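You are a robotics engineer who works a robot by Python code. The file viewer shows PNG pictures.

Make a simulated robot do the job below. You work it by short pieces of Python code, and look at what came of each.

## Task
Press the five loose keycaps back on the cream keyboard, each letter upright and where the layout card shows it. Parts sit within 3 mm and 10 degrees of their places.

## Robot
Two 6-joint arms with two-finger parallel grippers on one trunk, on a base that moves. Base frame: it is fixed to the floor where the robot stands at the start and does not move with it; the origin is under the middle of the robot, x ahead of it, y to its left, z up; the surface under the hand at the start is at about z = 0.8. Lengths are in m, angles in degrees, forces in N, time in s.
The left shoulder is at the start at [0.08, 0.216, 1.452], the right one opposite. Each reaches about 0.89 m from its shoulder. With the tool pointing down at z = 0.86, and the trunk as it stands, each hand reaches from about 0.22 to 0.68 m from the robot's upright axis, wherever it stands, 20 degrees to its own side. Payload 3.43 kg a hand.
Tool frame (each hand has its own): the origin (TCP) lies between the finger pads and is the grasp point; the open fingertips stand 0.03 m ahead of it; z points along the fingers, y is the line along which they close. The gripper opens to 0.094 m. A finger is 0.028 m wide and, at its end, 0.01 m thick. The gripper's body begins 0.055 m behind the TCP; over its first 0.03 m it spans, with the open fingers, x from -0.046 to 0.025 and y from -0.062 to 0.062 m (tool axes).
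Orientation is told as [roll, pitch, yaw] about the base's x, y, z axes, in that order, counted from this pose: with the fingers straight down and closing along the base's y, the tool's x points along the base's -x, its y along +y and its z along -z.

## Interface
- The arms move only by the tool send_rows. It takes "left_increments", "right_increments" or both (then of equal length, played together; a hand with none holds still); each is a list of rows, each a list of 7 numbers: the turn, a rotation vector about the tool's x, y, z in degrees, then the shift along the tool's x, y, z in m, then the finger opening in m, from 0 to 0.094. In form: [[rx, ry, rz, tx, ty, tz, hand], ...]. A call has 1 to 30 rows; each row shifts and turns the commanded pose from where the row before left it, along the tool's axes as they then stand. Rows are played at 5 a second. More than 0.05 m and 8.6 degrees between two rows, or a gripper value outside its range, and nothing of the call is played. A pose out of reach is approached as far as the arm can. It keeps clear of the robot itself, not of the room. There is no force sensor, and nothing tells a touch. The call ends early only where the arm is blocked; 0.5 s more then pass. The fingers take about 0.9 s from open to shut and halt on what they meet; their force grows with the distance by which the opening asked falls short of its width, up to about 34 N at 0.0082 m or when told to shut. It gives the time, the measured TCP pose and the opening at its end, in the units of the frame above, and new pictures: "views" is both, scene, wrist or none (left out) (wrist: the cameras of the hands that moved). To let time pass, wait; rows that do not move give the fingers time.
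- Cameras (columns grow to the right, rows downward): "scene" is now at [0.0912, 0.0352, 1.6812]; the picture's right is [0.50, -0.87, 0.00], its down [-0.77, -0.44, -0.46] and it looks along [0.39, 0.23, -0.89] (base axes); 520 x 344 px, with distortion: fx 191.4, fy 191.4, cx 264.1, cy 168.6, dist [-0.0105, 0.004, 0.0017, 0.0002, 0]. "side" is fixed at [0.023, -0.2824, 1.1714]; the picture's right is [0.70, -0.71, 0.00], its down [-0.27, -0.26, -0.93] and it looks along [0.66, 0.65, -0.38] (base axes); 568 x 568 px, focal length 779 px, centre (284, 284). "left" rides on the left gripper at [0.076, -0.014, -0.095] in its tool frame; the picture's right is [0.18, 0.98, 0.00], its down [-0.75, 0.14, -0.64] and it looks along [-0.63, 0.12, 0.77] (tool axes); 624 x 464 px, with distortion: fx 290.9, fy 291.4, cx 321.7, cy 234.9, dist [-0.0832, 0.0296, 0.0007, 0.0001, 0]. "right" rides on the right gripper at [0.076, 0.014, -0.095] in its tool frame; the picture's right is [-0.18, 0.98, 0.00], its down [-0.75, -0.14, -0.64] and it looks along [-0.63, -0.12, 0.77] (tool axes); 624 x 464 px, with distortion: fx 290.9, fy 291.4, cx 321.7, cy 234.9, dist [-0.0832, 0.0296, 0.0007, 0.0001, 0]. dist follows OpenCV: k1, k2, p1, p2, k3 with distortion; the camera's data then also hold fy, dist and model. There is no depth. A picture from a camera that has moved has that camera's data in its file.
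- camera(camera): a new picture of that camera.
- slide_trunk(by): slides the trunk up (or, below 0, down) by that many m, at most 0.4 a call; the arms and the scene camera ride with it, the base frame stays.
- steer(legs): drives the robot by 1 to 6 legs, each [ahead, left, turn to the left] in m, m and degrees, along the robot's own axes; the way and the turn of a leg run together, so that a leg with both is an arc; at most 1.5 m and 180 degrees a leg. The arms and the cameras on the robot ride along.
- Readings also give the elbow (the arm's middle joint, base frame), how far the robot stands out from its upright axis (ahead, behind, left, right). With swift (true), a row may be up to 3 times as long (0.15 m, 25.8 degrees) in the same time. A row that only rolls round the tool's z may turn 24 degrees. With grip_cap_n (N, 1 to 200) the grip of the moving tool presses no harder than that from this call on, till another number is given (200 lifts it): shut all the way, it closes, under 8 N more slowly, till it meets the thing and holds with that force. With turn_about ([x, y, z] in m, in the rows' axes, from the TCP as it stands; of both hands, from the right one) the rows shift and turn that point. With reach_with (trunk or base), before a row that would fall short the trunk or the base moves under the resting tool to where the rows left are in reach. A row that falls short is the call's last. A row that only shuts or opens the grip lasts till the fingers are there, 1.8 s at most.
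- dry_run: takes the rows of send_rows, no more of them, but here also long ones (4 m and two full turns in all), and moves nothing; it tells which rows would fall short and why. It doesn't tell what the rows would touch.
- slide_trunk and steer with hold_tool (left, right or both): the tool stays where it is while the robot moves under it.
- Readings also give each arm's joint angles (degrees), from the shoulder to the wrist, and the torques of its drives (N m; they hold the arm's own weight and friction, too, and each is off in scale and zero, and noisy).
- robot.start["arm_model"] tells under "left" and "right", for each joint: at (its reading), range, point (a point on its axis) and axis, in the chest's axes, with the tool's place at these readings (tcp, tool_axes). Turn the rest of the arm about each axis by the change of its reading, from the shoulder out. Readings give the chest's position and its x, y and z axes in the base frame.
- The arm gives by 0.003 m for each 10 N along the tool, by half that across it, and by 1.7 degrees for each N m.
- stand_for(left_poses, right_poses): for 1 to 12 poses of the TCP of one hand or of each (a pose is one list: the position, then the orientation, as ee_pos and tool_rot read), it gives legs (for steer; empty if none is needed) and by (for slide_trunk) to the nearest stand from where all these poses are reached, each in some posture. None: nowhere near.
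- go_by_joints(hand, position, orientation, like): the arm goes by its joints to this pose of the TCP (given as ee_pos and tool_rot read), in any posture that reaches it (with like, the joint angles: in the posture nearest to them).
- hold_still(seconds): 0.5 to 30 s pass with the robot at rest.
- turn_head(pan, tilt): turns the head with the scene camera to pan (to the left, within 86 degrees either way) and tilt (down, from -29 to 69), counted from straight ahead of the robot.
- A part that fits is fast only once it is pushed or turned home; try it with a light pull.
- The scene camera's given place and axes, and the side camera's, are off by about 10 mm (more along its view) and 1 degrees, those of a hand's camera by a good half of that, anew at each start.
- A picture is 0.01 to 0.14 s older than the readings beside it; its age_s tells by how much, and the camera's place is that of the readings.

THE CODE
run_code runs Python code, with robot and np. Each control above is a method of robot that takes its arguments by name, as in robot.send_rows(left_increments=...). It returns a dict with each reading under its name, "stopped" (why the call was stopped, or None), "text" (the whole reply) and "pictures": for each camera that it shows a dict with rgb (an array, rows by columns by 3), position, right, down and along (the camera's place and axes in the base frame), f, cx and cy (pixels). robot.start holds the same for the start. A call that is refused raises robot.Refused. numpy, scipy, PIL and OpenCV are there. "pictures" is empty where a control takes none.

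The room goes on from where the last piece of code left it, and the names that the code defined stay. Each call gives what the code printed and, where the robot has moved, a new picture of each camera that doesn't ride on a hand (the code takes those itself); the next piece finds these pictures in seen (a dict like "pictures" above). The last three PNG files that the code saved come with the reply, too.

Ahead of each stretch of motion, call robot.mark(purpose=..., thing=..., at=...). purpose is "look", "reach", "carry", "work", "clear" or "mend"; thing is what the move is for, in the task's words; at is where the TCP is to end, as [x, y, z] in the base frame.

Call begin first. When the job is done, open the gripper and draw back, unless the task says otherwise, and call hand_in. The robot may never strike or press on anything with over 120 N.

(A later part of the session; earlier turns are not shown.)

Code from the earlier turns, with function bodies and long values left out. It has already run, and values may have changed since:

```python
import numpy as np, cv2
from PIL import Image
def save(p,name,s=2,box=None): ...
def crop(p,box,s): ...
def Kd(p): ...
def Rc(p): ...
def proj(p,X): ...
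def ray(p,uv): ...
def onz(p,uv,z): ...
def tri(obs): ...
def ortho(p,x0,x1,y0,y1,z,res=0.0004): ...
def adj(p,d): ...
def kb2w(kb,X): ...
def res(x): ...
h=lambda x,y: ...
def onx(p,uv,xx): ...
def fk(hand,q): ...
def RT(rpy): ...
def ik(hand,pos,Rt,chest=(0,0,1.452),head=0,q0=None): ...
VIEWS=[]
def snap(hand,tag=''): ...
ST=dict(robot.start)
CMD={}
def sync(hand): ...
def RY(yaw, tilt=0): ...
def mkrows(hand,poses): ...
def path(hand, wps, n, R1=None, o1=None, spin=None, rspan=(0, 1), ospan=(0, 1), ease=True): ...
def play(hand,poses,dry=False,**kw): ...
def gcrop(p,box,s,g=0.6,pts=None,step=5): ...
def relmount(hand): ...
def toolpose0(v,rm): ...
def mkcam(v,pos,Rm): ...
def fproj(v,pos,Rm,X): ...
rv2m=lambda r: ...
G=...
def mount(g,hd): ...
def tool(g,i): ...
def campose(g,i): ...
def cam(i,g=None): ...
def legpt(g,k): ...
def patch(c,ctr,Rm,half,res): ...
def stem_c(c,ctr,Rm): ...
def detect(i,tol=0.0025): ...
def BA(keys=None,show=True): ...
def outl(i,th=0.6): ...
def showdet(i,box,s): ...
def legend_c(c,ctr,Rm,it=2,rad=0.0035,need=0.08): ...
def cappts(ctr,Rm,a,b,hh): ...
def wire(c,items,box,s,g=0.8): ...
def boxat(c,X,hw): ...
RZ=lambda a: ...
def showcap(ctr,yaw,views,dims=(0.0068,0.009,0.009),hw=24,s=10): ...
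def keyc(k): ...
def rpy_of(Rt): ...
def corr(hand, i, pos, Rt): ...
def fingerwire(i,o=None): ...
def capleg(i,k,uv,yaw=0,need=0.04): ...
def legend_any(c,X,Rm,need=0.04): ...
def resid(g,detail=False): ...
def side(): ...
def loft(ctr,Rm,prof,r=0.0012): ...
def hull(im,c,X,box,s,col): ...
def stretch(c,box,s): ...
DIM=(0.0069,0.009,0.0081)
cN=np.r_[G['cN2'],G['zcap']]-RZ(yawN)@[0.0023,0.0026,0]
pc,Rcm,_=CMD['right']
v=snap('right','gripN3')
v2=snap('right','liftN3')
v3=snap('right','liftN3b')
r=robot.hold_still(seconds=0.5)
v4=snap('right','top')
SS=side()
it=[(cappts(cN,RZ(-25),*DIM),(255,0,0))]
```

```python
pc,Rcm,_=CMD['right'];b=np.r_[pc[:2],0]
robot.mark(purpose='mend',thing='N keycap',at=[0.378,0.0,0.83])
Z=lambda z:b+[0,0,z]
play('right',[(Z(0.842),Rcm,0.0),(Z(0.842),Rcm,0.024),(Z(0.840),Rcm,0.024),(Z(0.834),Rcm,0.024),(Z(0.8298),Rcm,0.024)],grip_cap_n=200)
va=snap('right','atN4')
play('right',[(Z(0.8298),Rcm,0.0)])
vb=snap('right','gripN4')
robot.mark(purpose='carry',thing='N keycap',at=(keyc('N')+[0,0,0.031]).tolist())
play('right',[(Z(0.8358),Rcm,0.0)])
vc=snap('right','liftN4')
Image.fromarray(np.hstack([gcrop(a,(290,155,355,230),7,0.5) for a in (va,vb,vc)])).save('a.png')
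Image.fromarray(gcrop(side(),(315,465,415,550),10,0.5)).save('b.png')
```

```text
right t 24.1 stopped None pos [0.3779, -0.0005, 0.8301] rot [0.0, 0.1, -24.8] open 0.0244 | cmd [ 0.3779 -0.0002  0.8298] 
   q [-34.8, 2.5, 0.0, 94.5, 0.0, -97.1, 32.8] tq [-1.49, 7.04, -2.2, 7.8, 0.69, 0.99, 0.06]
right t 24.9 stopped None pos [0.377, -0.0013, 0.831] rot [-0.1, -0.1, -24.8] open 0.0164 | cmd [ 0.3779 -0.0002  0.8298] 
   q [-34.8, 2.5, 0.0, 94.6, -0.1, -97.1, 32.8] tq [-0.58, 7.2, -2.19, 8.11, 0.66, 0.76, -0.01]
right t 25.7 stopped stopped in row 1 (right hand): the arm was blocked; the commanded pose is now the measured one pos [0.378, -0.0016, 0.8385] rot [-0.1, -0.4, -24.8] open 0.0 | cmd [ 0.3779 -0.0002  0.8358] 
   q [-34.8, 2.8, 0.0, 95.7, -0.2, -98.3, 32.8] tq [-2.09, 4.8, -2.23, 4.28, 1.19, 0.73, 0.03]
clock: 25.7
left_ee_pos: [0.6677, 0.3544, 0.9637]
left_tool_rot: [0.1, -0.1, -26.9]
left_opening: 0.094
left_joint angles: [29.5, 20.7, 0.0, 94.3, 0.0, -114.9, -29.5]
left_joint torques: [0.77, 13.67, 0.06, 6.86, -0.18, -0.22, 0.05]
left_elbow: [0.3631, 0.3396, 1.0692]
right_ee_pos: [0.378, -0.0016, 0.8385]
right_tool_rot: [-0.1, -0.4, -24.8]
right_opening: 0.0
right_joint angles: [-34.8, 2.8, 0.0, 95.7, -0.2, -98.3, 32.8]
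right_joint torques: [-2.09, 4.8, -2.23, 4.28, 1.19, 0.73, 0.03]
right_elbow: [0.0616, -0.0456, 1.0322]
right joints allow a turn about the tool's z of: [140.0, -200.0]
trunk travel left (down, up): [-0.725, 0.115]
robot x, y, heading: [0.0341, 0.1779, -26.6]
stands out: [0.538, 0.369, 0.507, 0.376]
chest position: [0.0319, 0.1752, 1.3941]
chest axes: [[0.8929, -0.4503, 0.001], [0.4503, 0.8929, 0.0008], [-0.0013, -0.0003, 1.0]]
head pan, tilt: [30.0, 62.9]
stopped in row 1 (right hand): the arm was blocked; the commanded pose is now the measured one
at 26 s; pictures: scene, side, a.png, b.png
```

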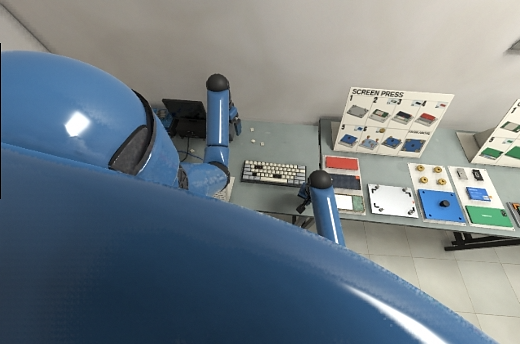

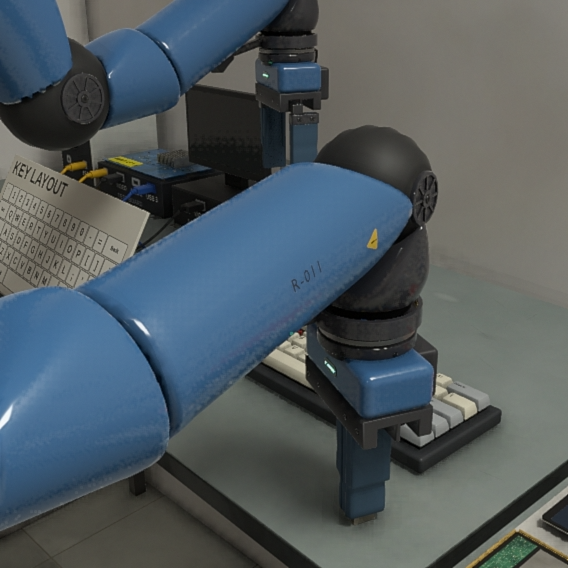

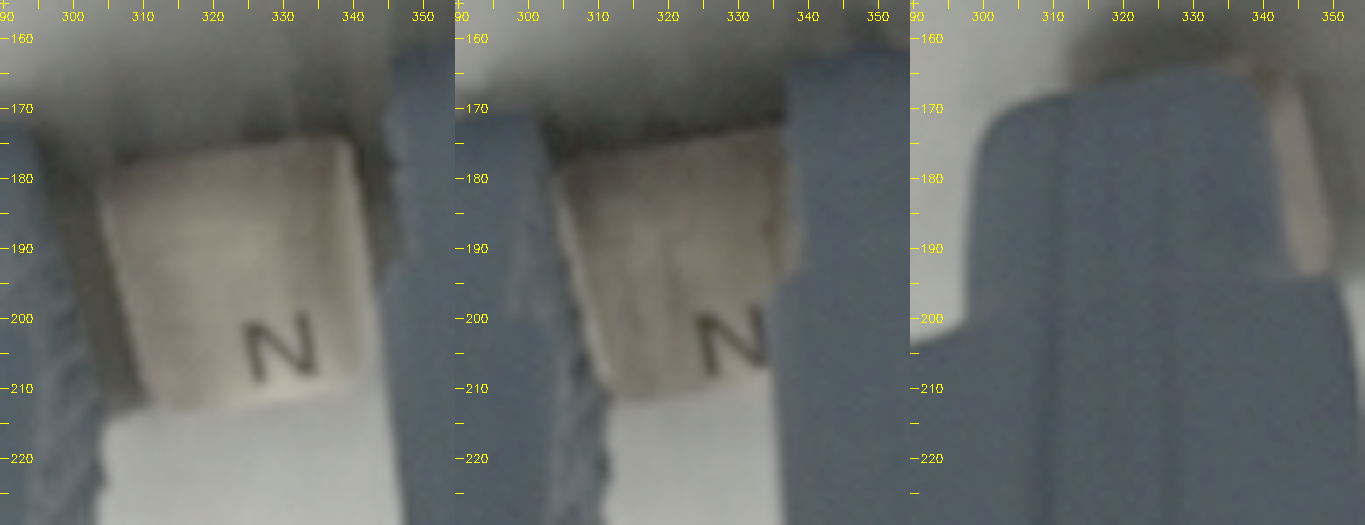

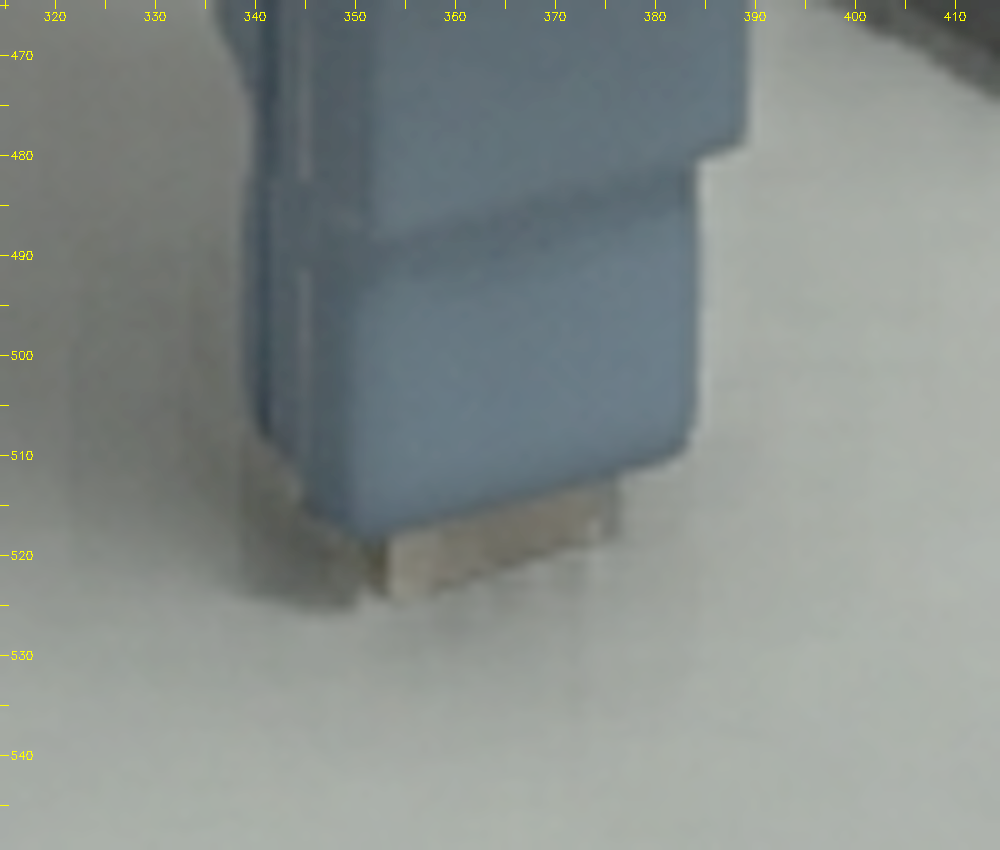

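```python
i=len(VIEWS)-1;print(detect(i));BA(show=False);p,Rt=tool(G,i);print(p,rpy_of(Rt))
CMD['right']=[p.copy(),Rt.copy(),0.0]
robot.mark(purpose='mend',thing='N keycap',at=[0.379,0.003,0.83])
Rcm=RY(-24.8)
play('right',[(p+[0,0,0.005],Rcm,0.0),(p+[0.0005,0.002,0.008],Rcm,0.026)])
v=snap('right','aboveN5');i=len(VIEWS)-1;detect(i)
SS=side()
Image.fromarray(gcrop(v,(270,130,380,230),9,0.5)).save('a.png')
Image.fromarray(gcrop(SS,(315,465,415,550),10,0.5)).save('b.png')
```

```text
('90OPKL', '')
[ 0.3786 -0.001   0.8388] [ -0.0895  -0.3299 -24.7307]
right t 26.6 stopped None pos [0.3795, 0.0023, 0.8414] rot [0.3, 0.0, -24.7] open 0.0259 | cmd [0.3791 0.001  0.8468] 
   q [-34.9, 2.6, 0.0, 96.3, 0.3, -98.8, 33.0] tq [-0.13, 8.92, -2.28, 9.26, 0.56, 0.47, -0.08]
at 27 s; pictures: scene, side, a.png, b.png
```

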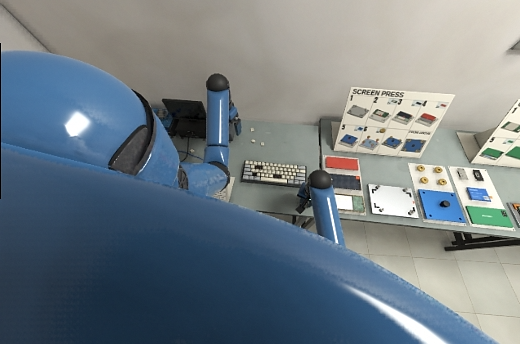

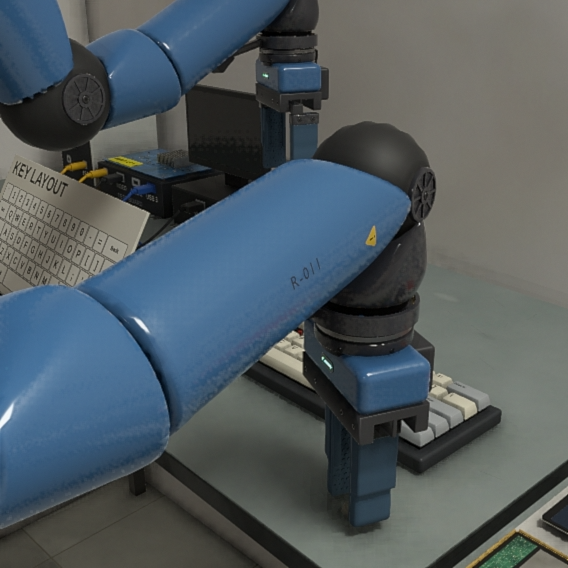

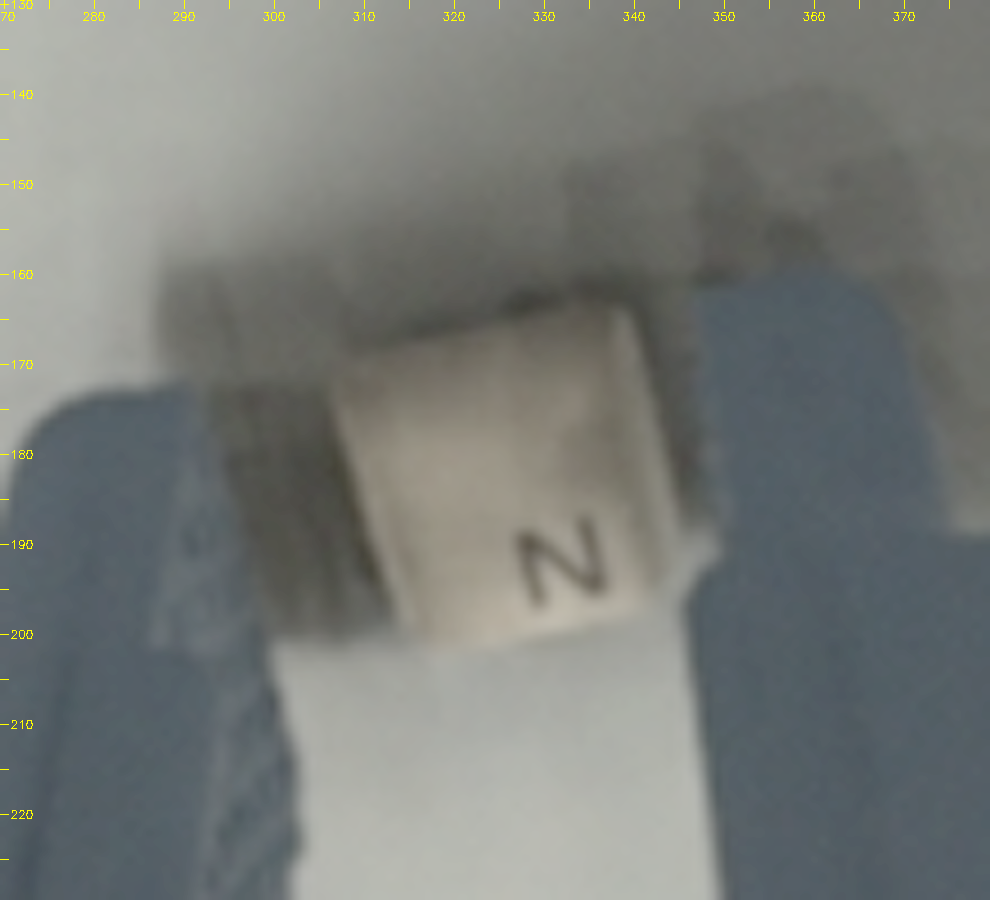

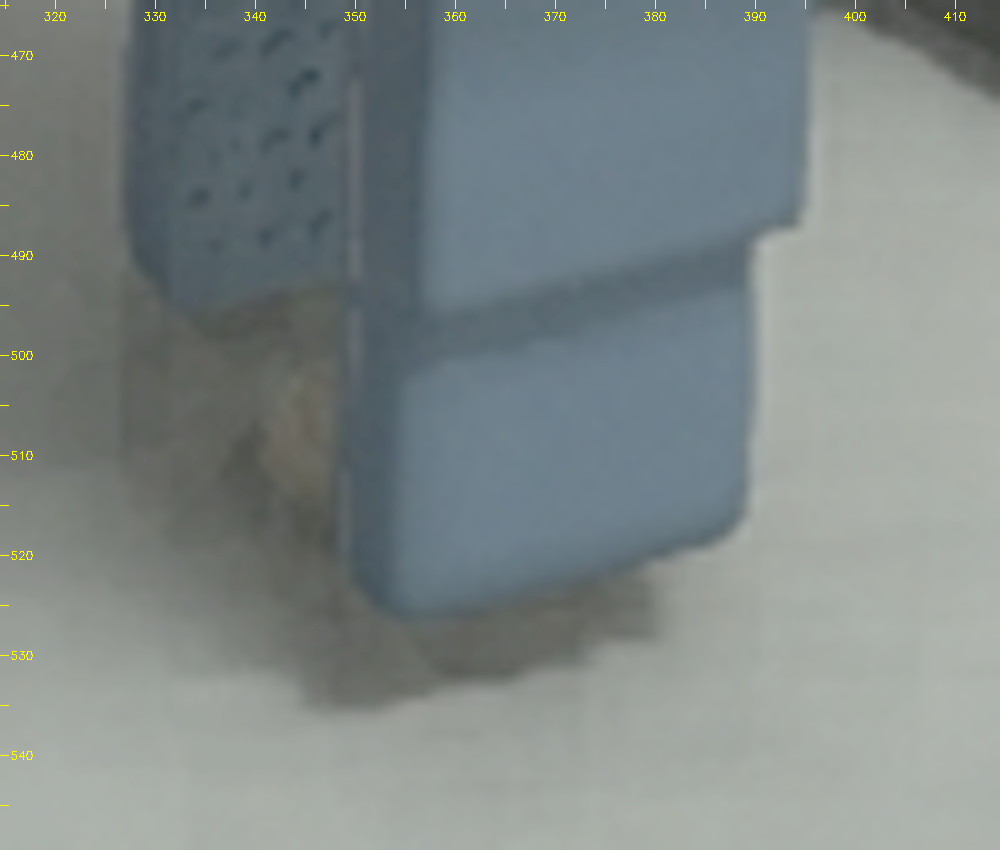

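```python
BA(show=False);p,Rt=tool(G,i);print(p,rpy_of(Rt),VIEWS[i]['T0'][0])
r_=legend_any(cam(i),onz(cam(i),(332,192),G['zcap'][0])[0],np.eye(3));yawN=-22
cN=r_[1]-RZ(yawN)@[0.0023,0.0026,0];print(cN,Rt.T@(cN-p))
CMD['right']=[p+[0,0,0.0006],Rcm,0.026]
b=np.r_[cN[:2],0];Z=lambda z:b+[0,0,z];Rcm=RY(-23)
play('right',[(Z(0.838),Rcm,0.023),(Z(0.833),Rcm,0.023),(Z(0.8313),Rcm,0.023)])
va=snap('right','atN5')
play('right',[(Z(0.8313),Rcm,0.0174)])
vb=snap('right','gripN5')
Image.fromarray(np.hstack([gcrop(a,(290,155,355,230),9,0.5) for a in (va,vb)])).save('a.png')
for j in(-2,-1):detect(j)
BA(show=False)
for j in(len(VIEWS)-2,len(VIEWS)-1):print(tool(G,j)[0])
```

```text
[0.3782 0.0023 0.841 ] [  0.2912   0.0692 -24.7301] [0.3786 0.0023 0.8414]
[0.3793 0.0033 0.8084] [-0.0006  0.0013  0.0325]
right t 28.1 stopped None pos [0.3788, 0.0029, 0.8304] rot [0.2, 0.0, -23.0] open 0.023 | cmd [0.3793 0.0033 0.8313] 
   q [-35.2, 3.1, 0.0, 93.9, 0.3, -96.8, 31.5] tq [-1.01, 9.37, -1.88, 8.61, 0.63, 0.46, -0.02]
right t 29.5 stopped None pos [0.3791, 0.003, 0.8304] rot [0.1, 0.2, -23.1] open 0.0315 | cmd [0.3793 0.0033 0.8313] 
   q [-35.2, 3.3, 0.0, 93.7, 0.2, -97.2, 31.5] tq [-0.83, 8.43, -2.43, 9.57, 0.49, 0.37, -0.02]
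[0.3798 0.0032 0.8308]
[0.3796 0.0033 0.8308]
at 30 s; pictures: scene, side, a.png
```

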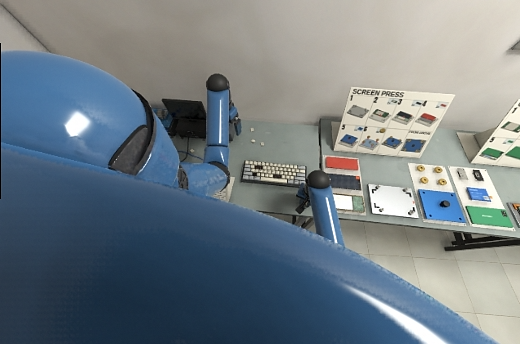

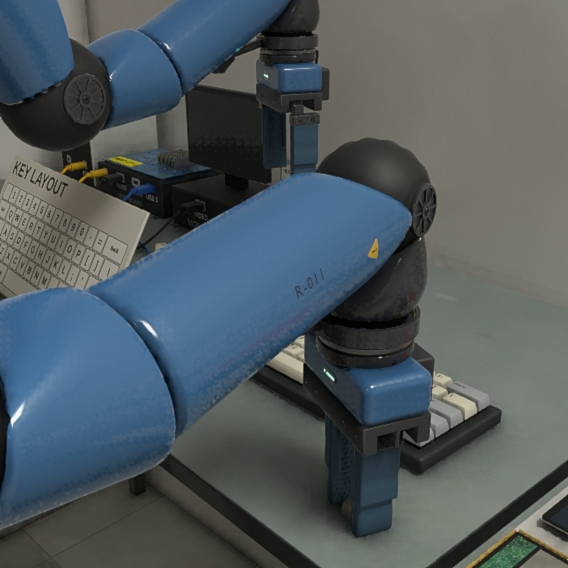

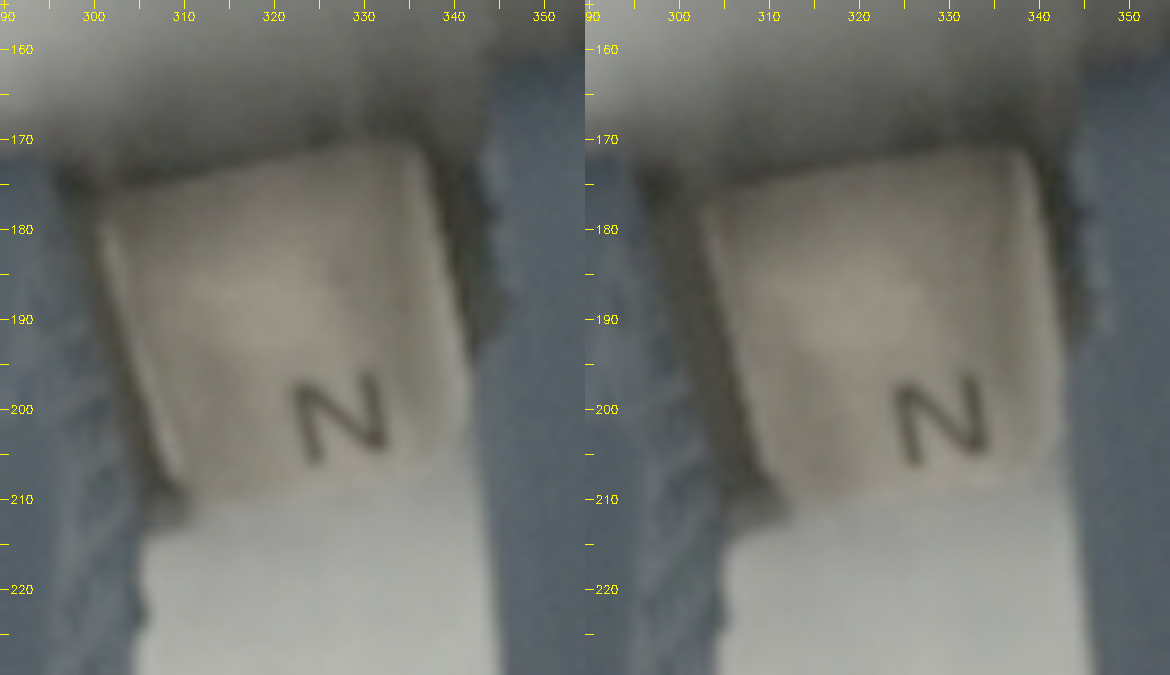

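```python
print(ST['text'])
r=robot.hold_still(seconds=0.5);ST.update(r);print(r['clock'],r['right_opening'],r['right_ee_pos'],r['right_joint torques'])
vb=snap('right','gripN5b')
Image.fromarray(np.hstack([gcrop(a,(290,155,355,230),9,0.5) for a in (va,vb)])).save('a.png')
```

```text
clock: 29.5
left_ee_pos: [0.669, 0.3549, 0.9621]
left_tool_rot: [0.0, 0.0, -26.7]
left_opening: 0.094
left_joint angles: [29.5, 20.7, 0.0, 94.3, 0.0, -115.0, -29.5]
left_joint torques: [0.84, 14.08, 0.02, 6.84, -0.18, -0.18, 0.03]
left_elbow: [0.3631, 0.3396, 1.0692]
right_ee_pos: [0.3791, 0.003, 0.8304]
right_tool_rot: [0.1, 0.2, -23.1]
right_opening: 0.0315
right_joint angles: [-35.2, 3.3, 0.0, 93.7, 0.2, -97.2, 31.5]
right_joint torques: [-0.83, 8.43, -2.43, 9.57, 0.49, 0.37, -0.02]
right_elbow: [0.0624, -0.0439, 1.0342]
right joints allow a turn about the tool's z of: [140.0, -200.0]
trunk travel left (down, up): [-0.725, 0.115]
robot x, y, heading: [0.0341, 0.178, -26.5]
stands out: [0.539, 0.369, 0.508, 0.376]
chest position: [0.0335, 0.1749, 1.3946]
chest axes: [[0.893, -0.4501, -0.0005], [0.4501, 0.893, -0.0002], [0.0005, -0.0001, 1.0]]
head pan, tilt: [30.0, 62.9]
30.1 0.0179 [0.3788, 0.003, 0.8305] [-0.24, 9.16, -2.24, 9.03, 0.63, 0.31, 0.0]
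at 30 s; pictures: scene, side, a.png
```

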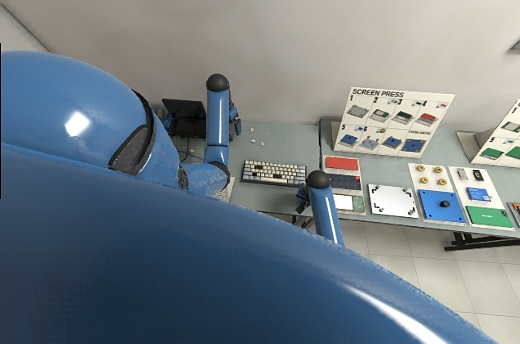

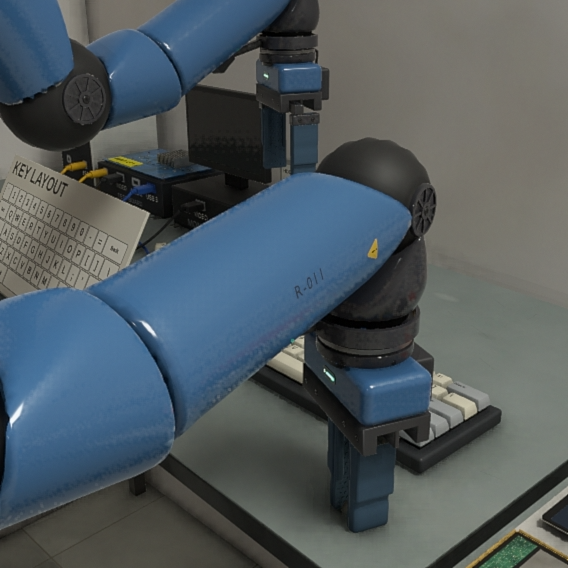

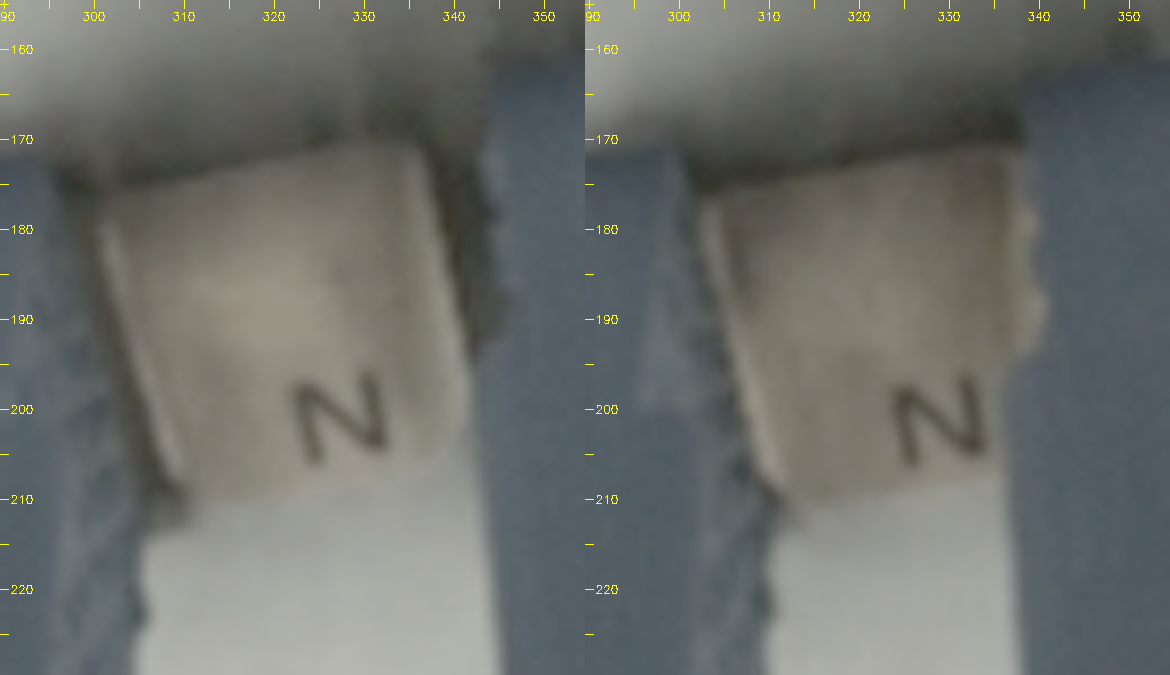

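```python
robot.mark(purpose='carry',thing='N keycap',at=(keyc('N')+[0,0,0.031]).tolist())
play('right',[(Z(0.8363),Rcm,0.0174)])
vc=snap('right','liftN5');s1=side()
Image.fromarray(np.hstack([gcrop(a,(290,155,355,230),9,0.5) for a in (vb,vc)])).save('a.png')
Image.fromarray(gcrop(s1,(315,465,415,550),10,0.5)).save('b.png')
for a in (vb,vc):
    c=cam(VIEWS.index(a) if False else [k for k,w in enumerate(VIEWS) if w is a][0])
    print(legend_any(c,onz(c,(329,200),c['position'][2]-0.121)[0],np.eye(3)))
```

```text
right t 30.7 stopped None pos [0.3798, 0.003, 0.835] rot [0.1, 0.2, -23.1] open 0.0175 | cmd [0.3793 0.0033 0.8363] 
   q [-35.2, 3.1, 0.0, 94.8, 0.2, -98.1, 31.5] tq [-0.6, 8.72, -2.25, 9.72, 0.61, 0.32, 0.04]
(array([329.0963, 201.0057]), array([0.3817, 0.005 , 0.8093]))
(array([328.6665, 196.0458]), array([0.3796, 0.0059, 0.8134]))
at 31 s; pictures: scene, side, a.png, b.png
```

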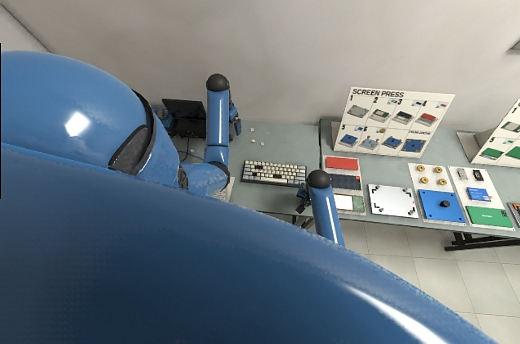

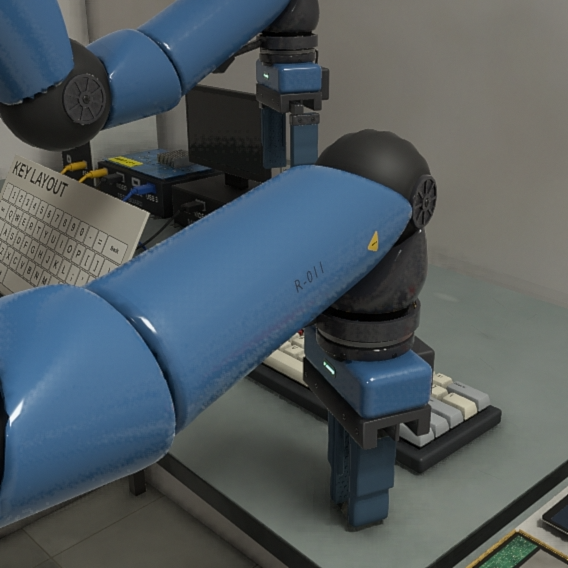

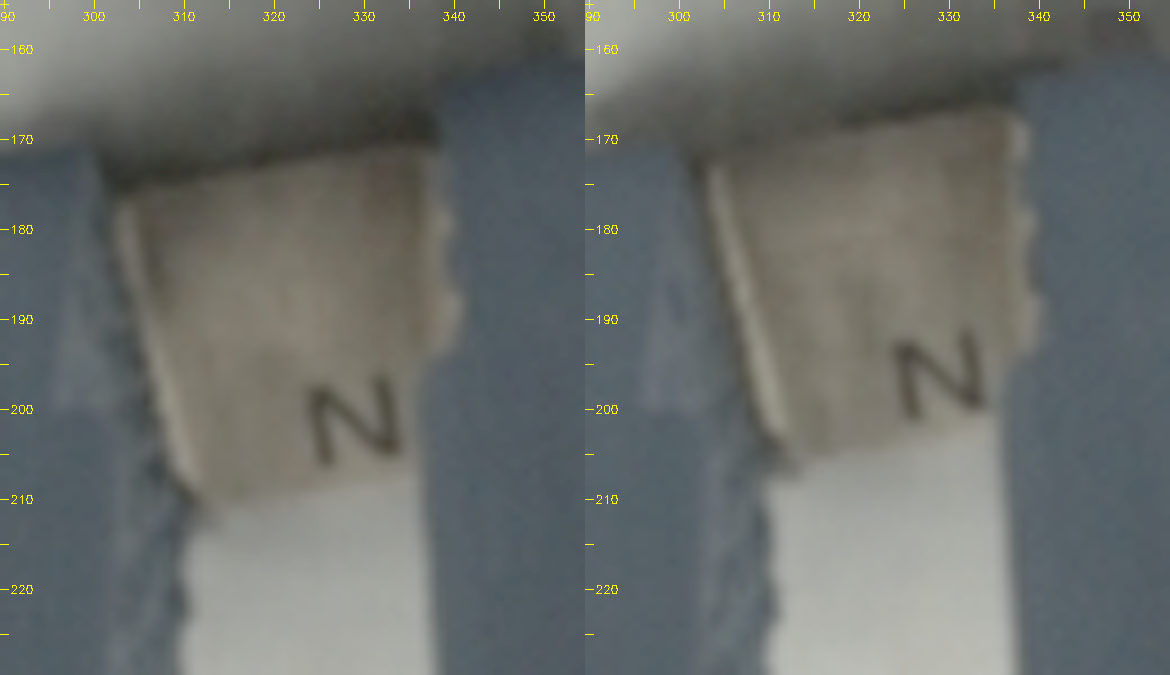

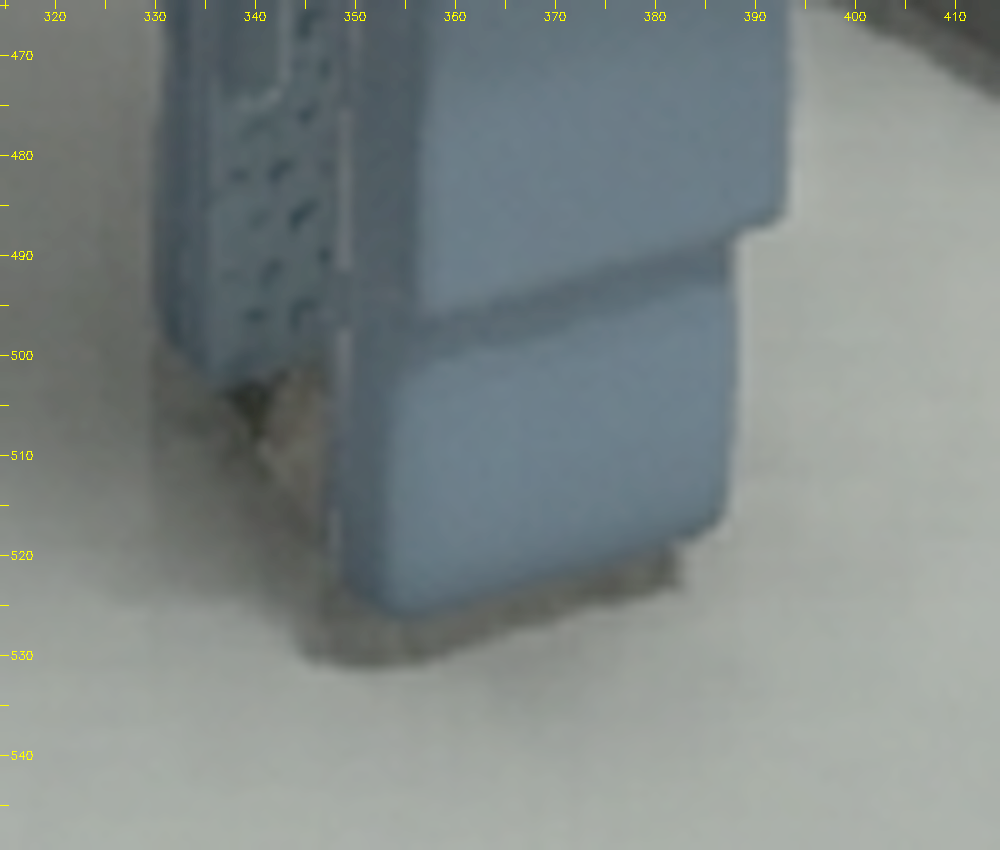

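```python
robot.mark(purpose='mend',thing='N keycap',at=[0.379,0.003,0.831])
def legpx(v,guess=(329,200)):
    c=cam([k for k,w in enumerate(VIEWS) if w is v][0]);r=legend_any(c,onz(c,guess,c['position'][2]-0.121)[0],np.eye(3));return None if r is None else r[0]
play('right',[(Z(0.834),Rcm,0.026),(Z(0.8324),Rcm,0.026)])
va=snap('right','atN6');print(legpx(va))
play('right',[(Z(0.8321),Rcm,0.0156),(Z(0.8320),Rcm,0.0156),(Z(0.8319),Rcm,0.0156)])
vb=snap('right','gripN6');print(legpx(vb))
play('right',[(Z(0.8349),Rcm,0.0156)])
vc=snap('right','liftN6');print(legpx(vc))
Image.fromarray(np.hstack([gcrop(a,(290,155,355,230),7,0.5) for a in (va,vb,vc)])).save('a.png')
for a in (va,vb,vc):print(toolpose0(a,{'right':relmount('right')})[0])
```

```text
right t 31.5 stopped None pos [0.3812, 0.0035, 0.8307] rot [0.1, 0.2, -23.1] open 0.0265 | cmd [0.3793 0.0033 0.8324] 
   q [-35.2, 3.2, 0.0, 94.0, 0.2, -97.3, 31.5] tq [-0.39, 8.83, -2.52, 9.77, 0.57, 0.32, 0.01]
[329.5175 200.5232]
right t 32.7 stopped None pos [0.3815, 0.0036, 0.8309] rot [0.1, 0.2, -23.1] open 0.0173 | cmd [0.3793 0.0033 0.8319] 
   q [-35.2, 3.2, 0.0, 94.0, 0.2, -97.3, 31.5] tq [-0.71, 7.99, -2.2, 9.43, 0.54, 0.18, 0.05]
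[328.7747 200.2879]
right t 33.2 stopped None pos [0.3804, 0.0034, 0.8346] rot [0.1, 0.1, -23.1] open 0.0166 | cmd [0.3793 0.0033 0.8349] 
   q [-35.2, 3.2, 0.0, 94.5, 0.2, -97.9, 31.5] tq [-1.33, 7.91, -2.38, 8.64, 0.73, 0.51, 0.0]
[328.1818 197.0167]
[0.3809 0.0033 0.831 ]
[0.3812 0.0034 0.8312]
[0.3803 0.0033 0.8344]
at 33 s; pictures: scene, side, a.png
```

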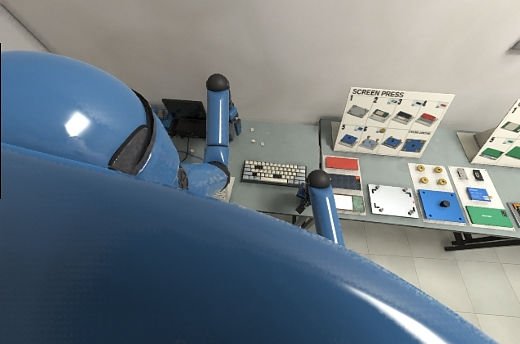

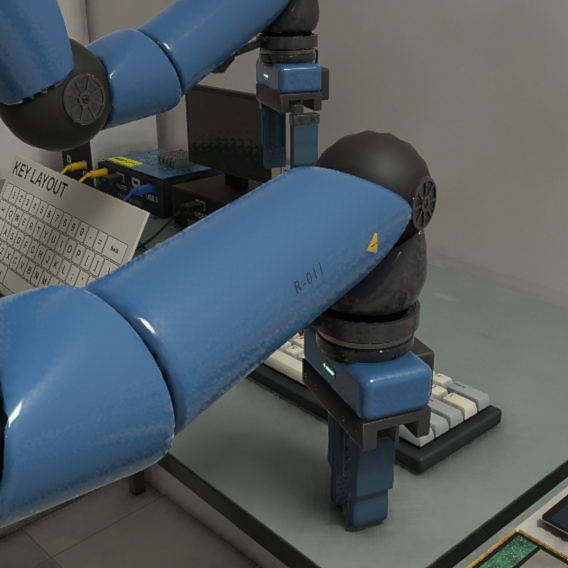

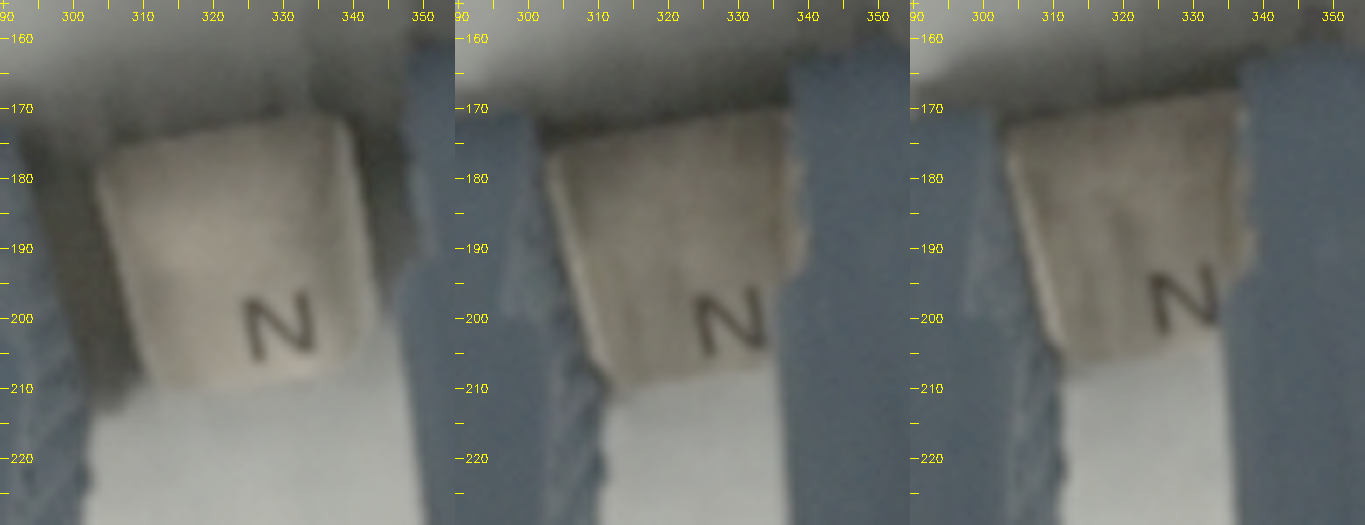

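```python
for j in range(len(VIEWS)-3,len(VIEWS)):detect(j)
BA(show=False)
j=len(VIEWS)-3;r_=legend_any(cam(j+1),onz(cam(j+1),(328.8,200.3),G['zcap'][0])[0],np.eye(3));yawN=-23.1
cN=r_[1]-RZ(yawN)@[0.0023,0.0026,0];print(cN,tool(G,j+1)[0])
ZT=0.8006
CORN=np.array([0.0137,0,0.03])
def cpose(xy,z,yaw,tilt):
    Rt=RY(yaw,tilt);return np.r_[xy,z]-Rt@CORN,Rt
robot.mark(purpose='mend',thing='N keycap',at=cpose(cN[:2],ZT,-23,25)[0].tolist())
pc,Rcm,_=CMD['right'];c0=pc+Rcm@CORN
ps=[(pc+[0,0,0.001],Rcm,0.026)]
for u,z in ((0.2,0.8075),(0.45,0.8075),(0.75,0.806),(1,0.804),(1,0.8018)):
    ps.append((*cpose(c0[:2]+(cN[:2]-c0[:2])*u,z,-23,25*u),0.026))
play('right',ps)
va=snap('right','atN7');j=len(VIEWS)-1;print(detect(j));BA(show=False);p,Rt=tool(G,j);print('corner',p+Rt@CORN)
Image.fromarray(wire(cam(j),[(cappts(cN,RZ(-23),*DIM),(255,0,0))]+fingerwire(j),(265,125,385,225),10,0.5)).save('a.png')
Image.fromarray(wire(side(),[(cappts(cN,RZ(-23),*DIM),(255,0,0))]+fingerwire(j),(315,460,415,545),10,0.5)).save('b.png')
```

```text
[0.3803 0.0039 0.8084] [0.3811 0.0038 0.8311]
right t 35.0 stopped None pos [0.3811, 0.0033, 0.8343] rot [0.0, -24.7, -23.1] open 0.0263 | cmd [0.3801 0.004  0.8348] 
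   q [-43.8, -7.8, 0.0, 102.9, -16.1, -76.2, 41.5] tq [-0.52, 5.92, -2.48, 9.6, 0.27, 0.87, -0.03]
('OP', '')
corner [0.3808 0.0045 0.8008]
at 35 s; pictures: scene, side, a.png, b.png
```

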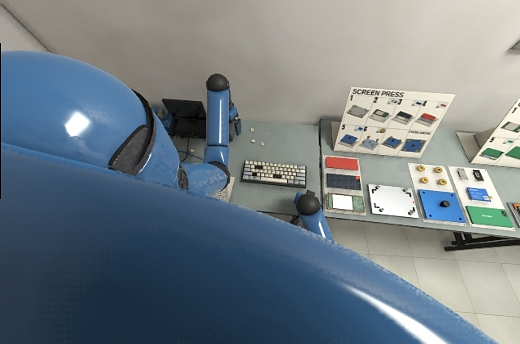

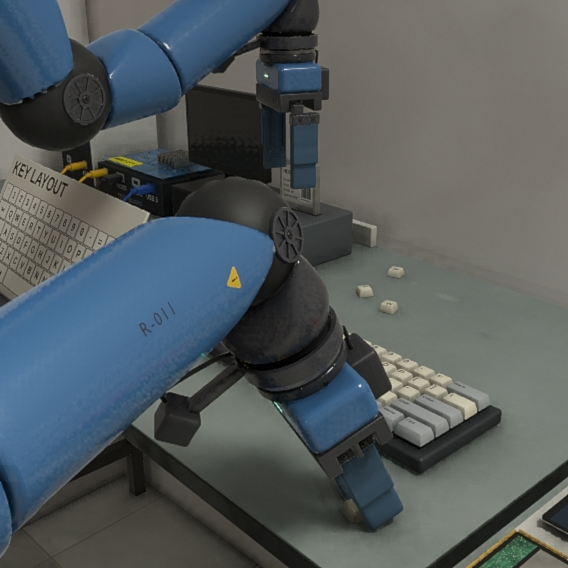

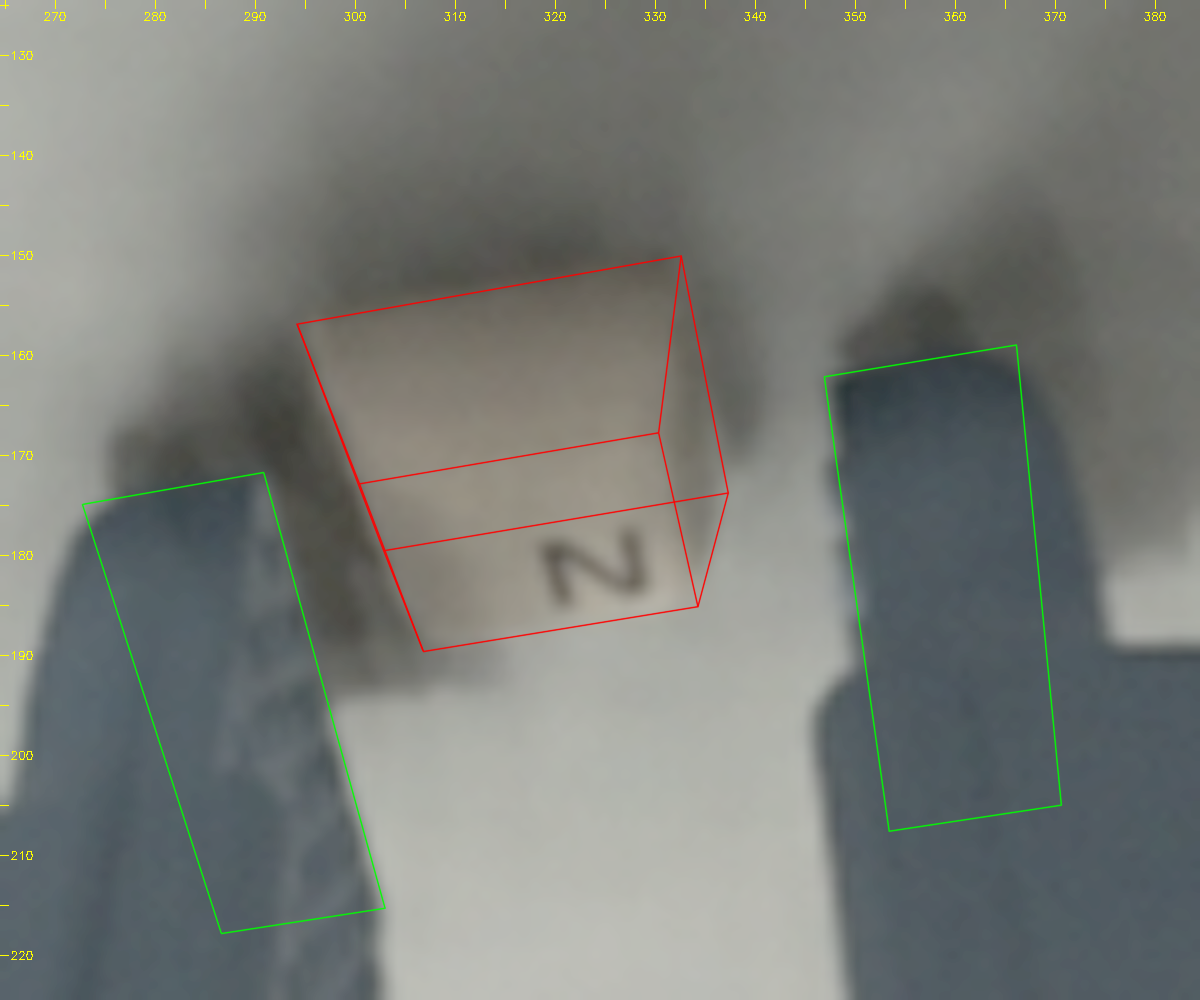

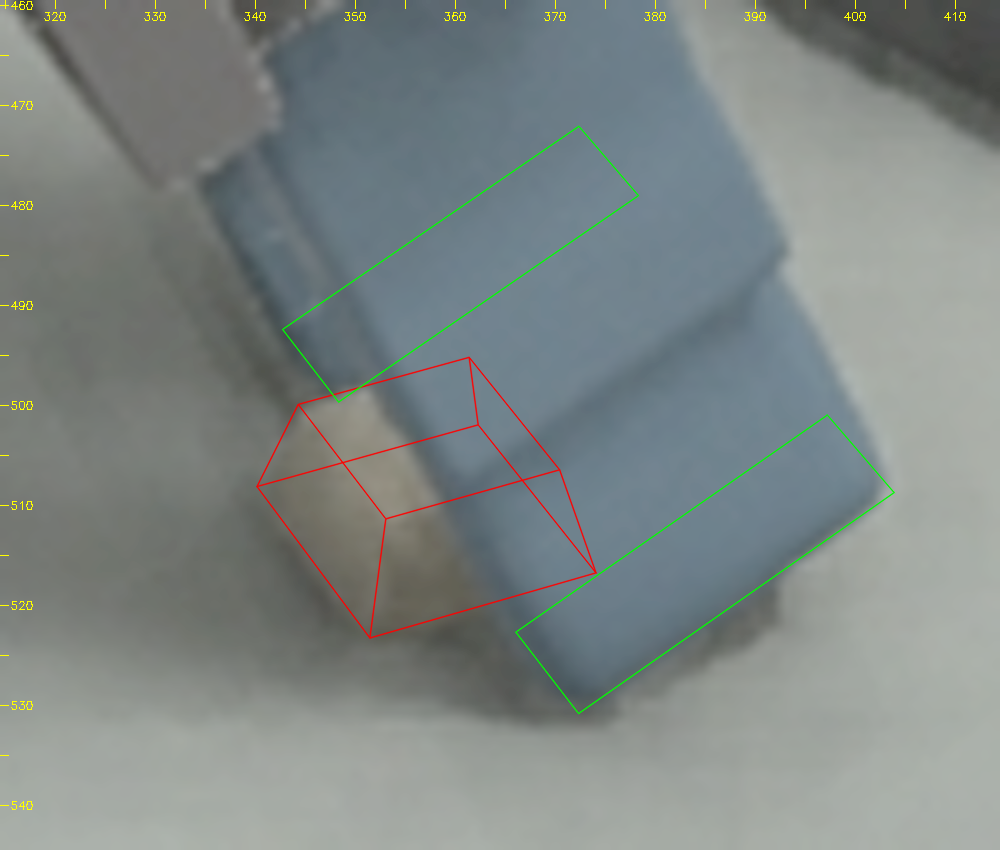

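```python
pc,Rcm,_=CMD['right'];pc=pc+Rcm@[0,-0.0008,0]
play('right',[(pc-[0,0,0.0001*k],Rcm,0.016) for k in (1,2,3)])
vb=snap('right','gripN7');print(legpx(vb,(326,181)))
play('right',[(pc+[0,0,0.003],Rcm,0.016)])
vc=snap('right','liftN7');print(legpx(vc,(326,179)))
Image.fromarray(np.hstack([gcrop(a,(285,135,350,210),7,0.5) for a in (va,vb,vc)])).save('a.png')
Image.fromarray(gcrop(side(),(315,460,415,545),10,0.5)).save('b.png')
```

```text
right t 36.2 stopped None pos [0.3798, 0.0027, 0.8324] rot [0.0, -24.7, -23.1] open 0.0171 | cmd [0.3798 0.0032 0.8345] 
   q [-43.8, -7.9, 0.0, 102.9, -16.1, -76.1, 41.5] tq [-0.44, 6.18, -2.33, 9.59, 0.27, 0.85, -0.07]
[325.0852 182.4407]
right t 36.7 stopped None pos [0.3816, 0.0038, 0.8371] rot [0.1, -24.7, -23.1] open 0.0171 | cmd [0.3798 0.0032 0.8378] 
   q [-43.8, -7.9, 0.0, 103.6, -16.1, -76.8, 41.2] tq [-0.73, 5.86, -2.16, 9.38, 0.24, 0.8, -0.07]
[329.0726 182.2308]
at 37 s; pictures: scene, side, a.png, b.png
```

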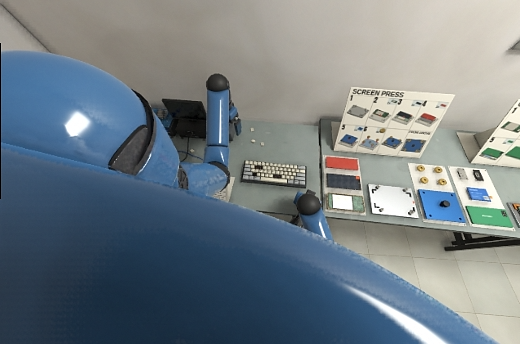

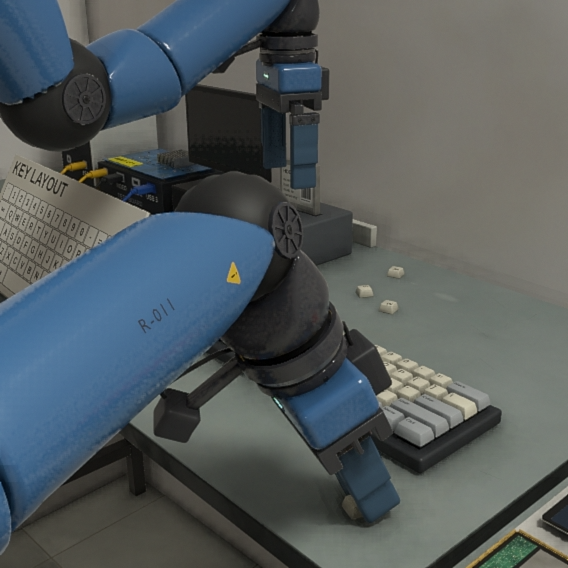

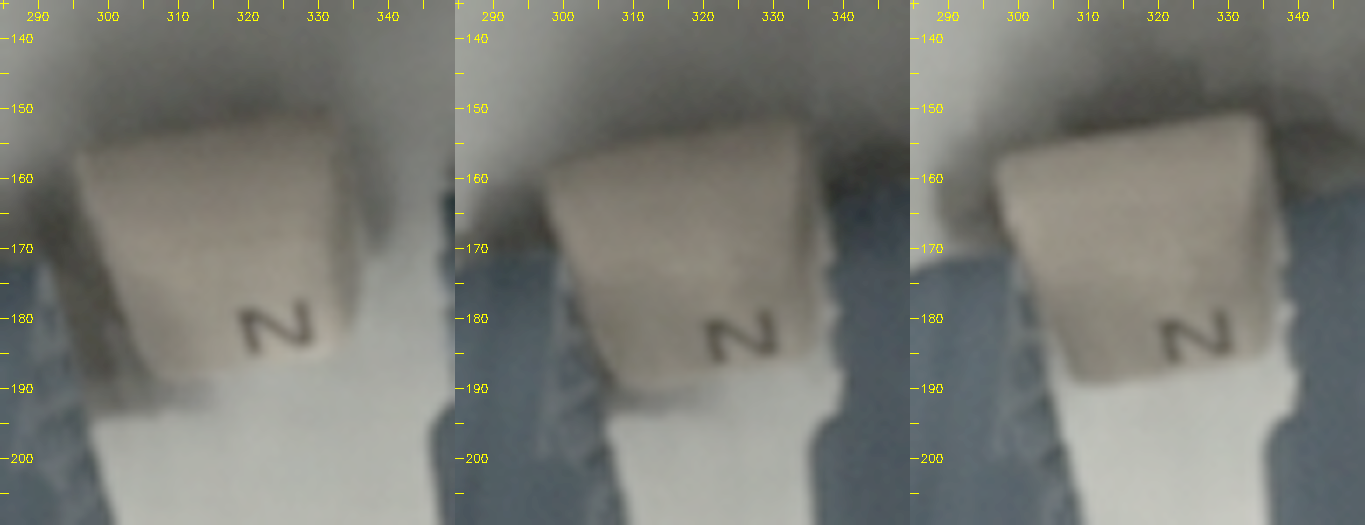

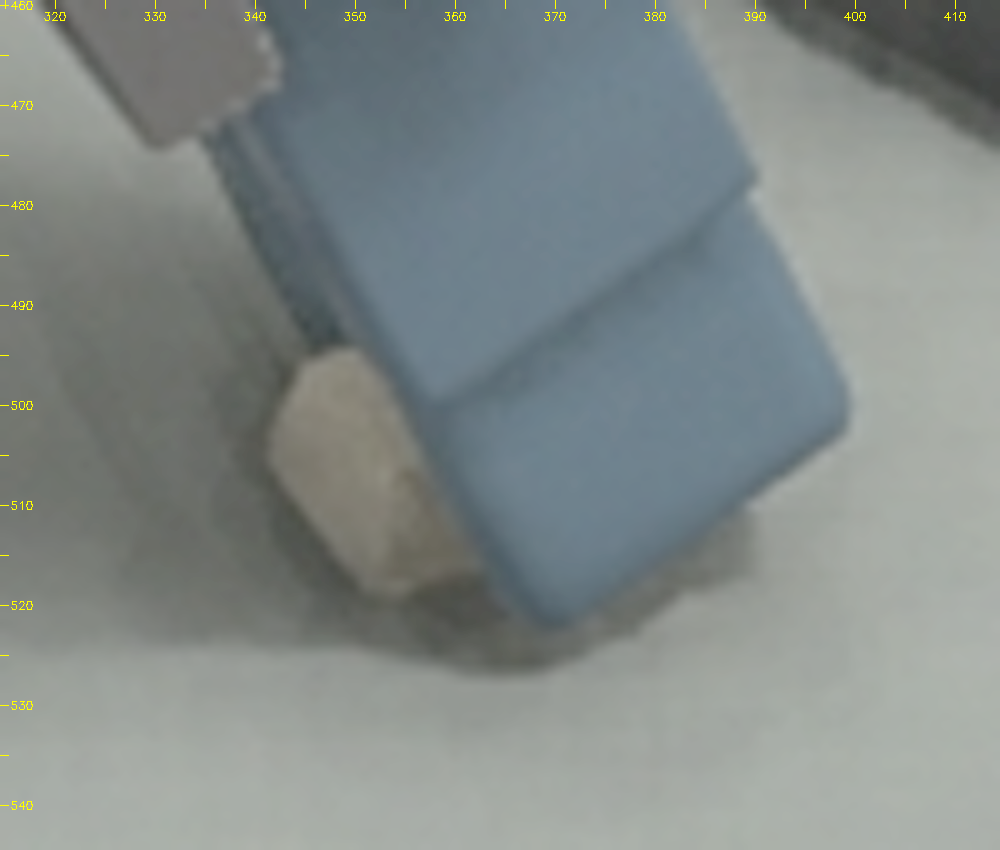

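```python
r=robot.hold_still(seconds=1.0);ST.update(r);print(r['clock'],r['right_opening'],r['right_ee_pos'])
vd=snap('right','liftN7b')
def shift(a,b,box):
    A=a['rgb'][box[1]:box[3],box[0]:box[2]].astype(np.float32).mean(2);B=b['rgb'].astype(np.float32).mean(2)
    W=np.array([[1,0,box[0]],[0,1,box[1]]],np.float32)
    cc,W=cv2.findTransformECC(A,B,W,cv2.MOTION_TRANSLATION,(3,100,1e-6),None,1);return W[:,2]-box[:2],cc
for bx in((318,176,333,187),(300,146,335,162)):print(shift(vb,vc,bx),shift(vc,vd,bx))
Image.fromarray(np.hstack([gcrop(a,(285,135,350,210),7,0.5) for a in (vb,vc,vd)])).save('a.png')
```

```text
37.7 0.0171 [0.3814, 0.0037, 0.8366]
(array([-0.0308, -0.0323]), 0.9959888271982816) (array([0.0003, 0.0114]), 0.9966291454793952)
(array([ 0.1604, -2.0617]), 0.9535286342086757) (array([0.0016, 0.1055]), 0.998204683951583)
at 38 s; pictures: scene, side, a.png
```

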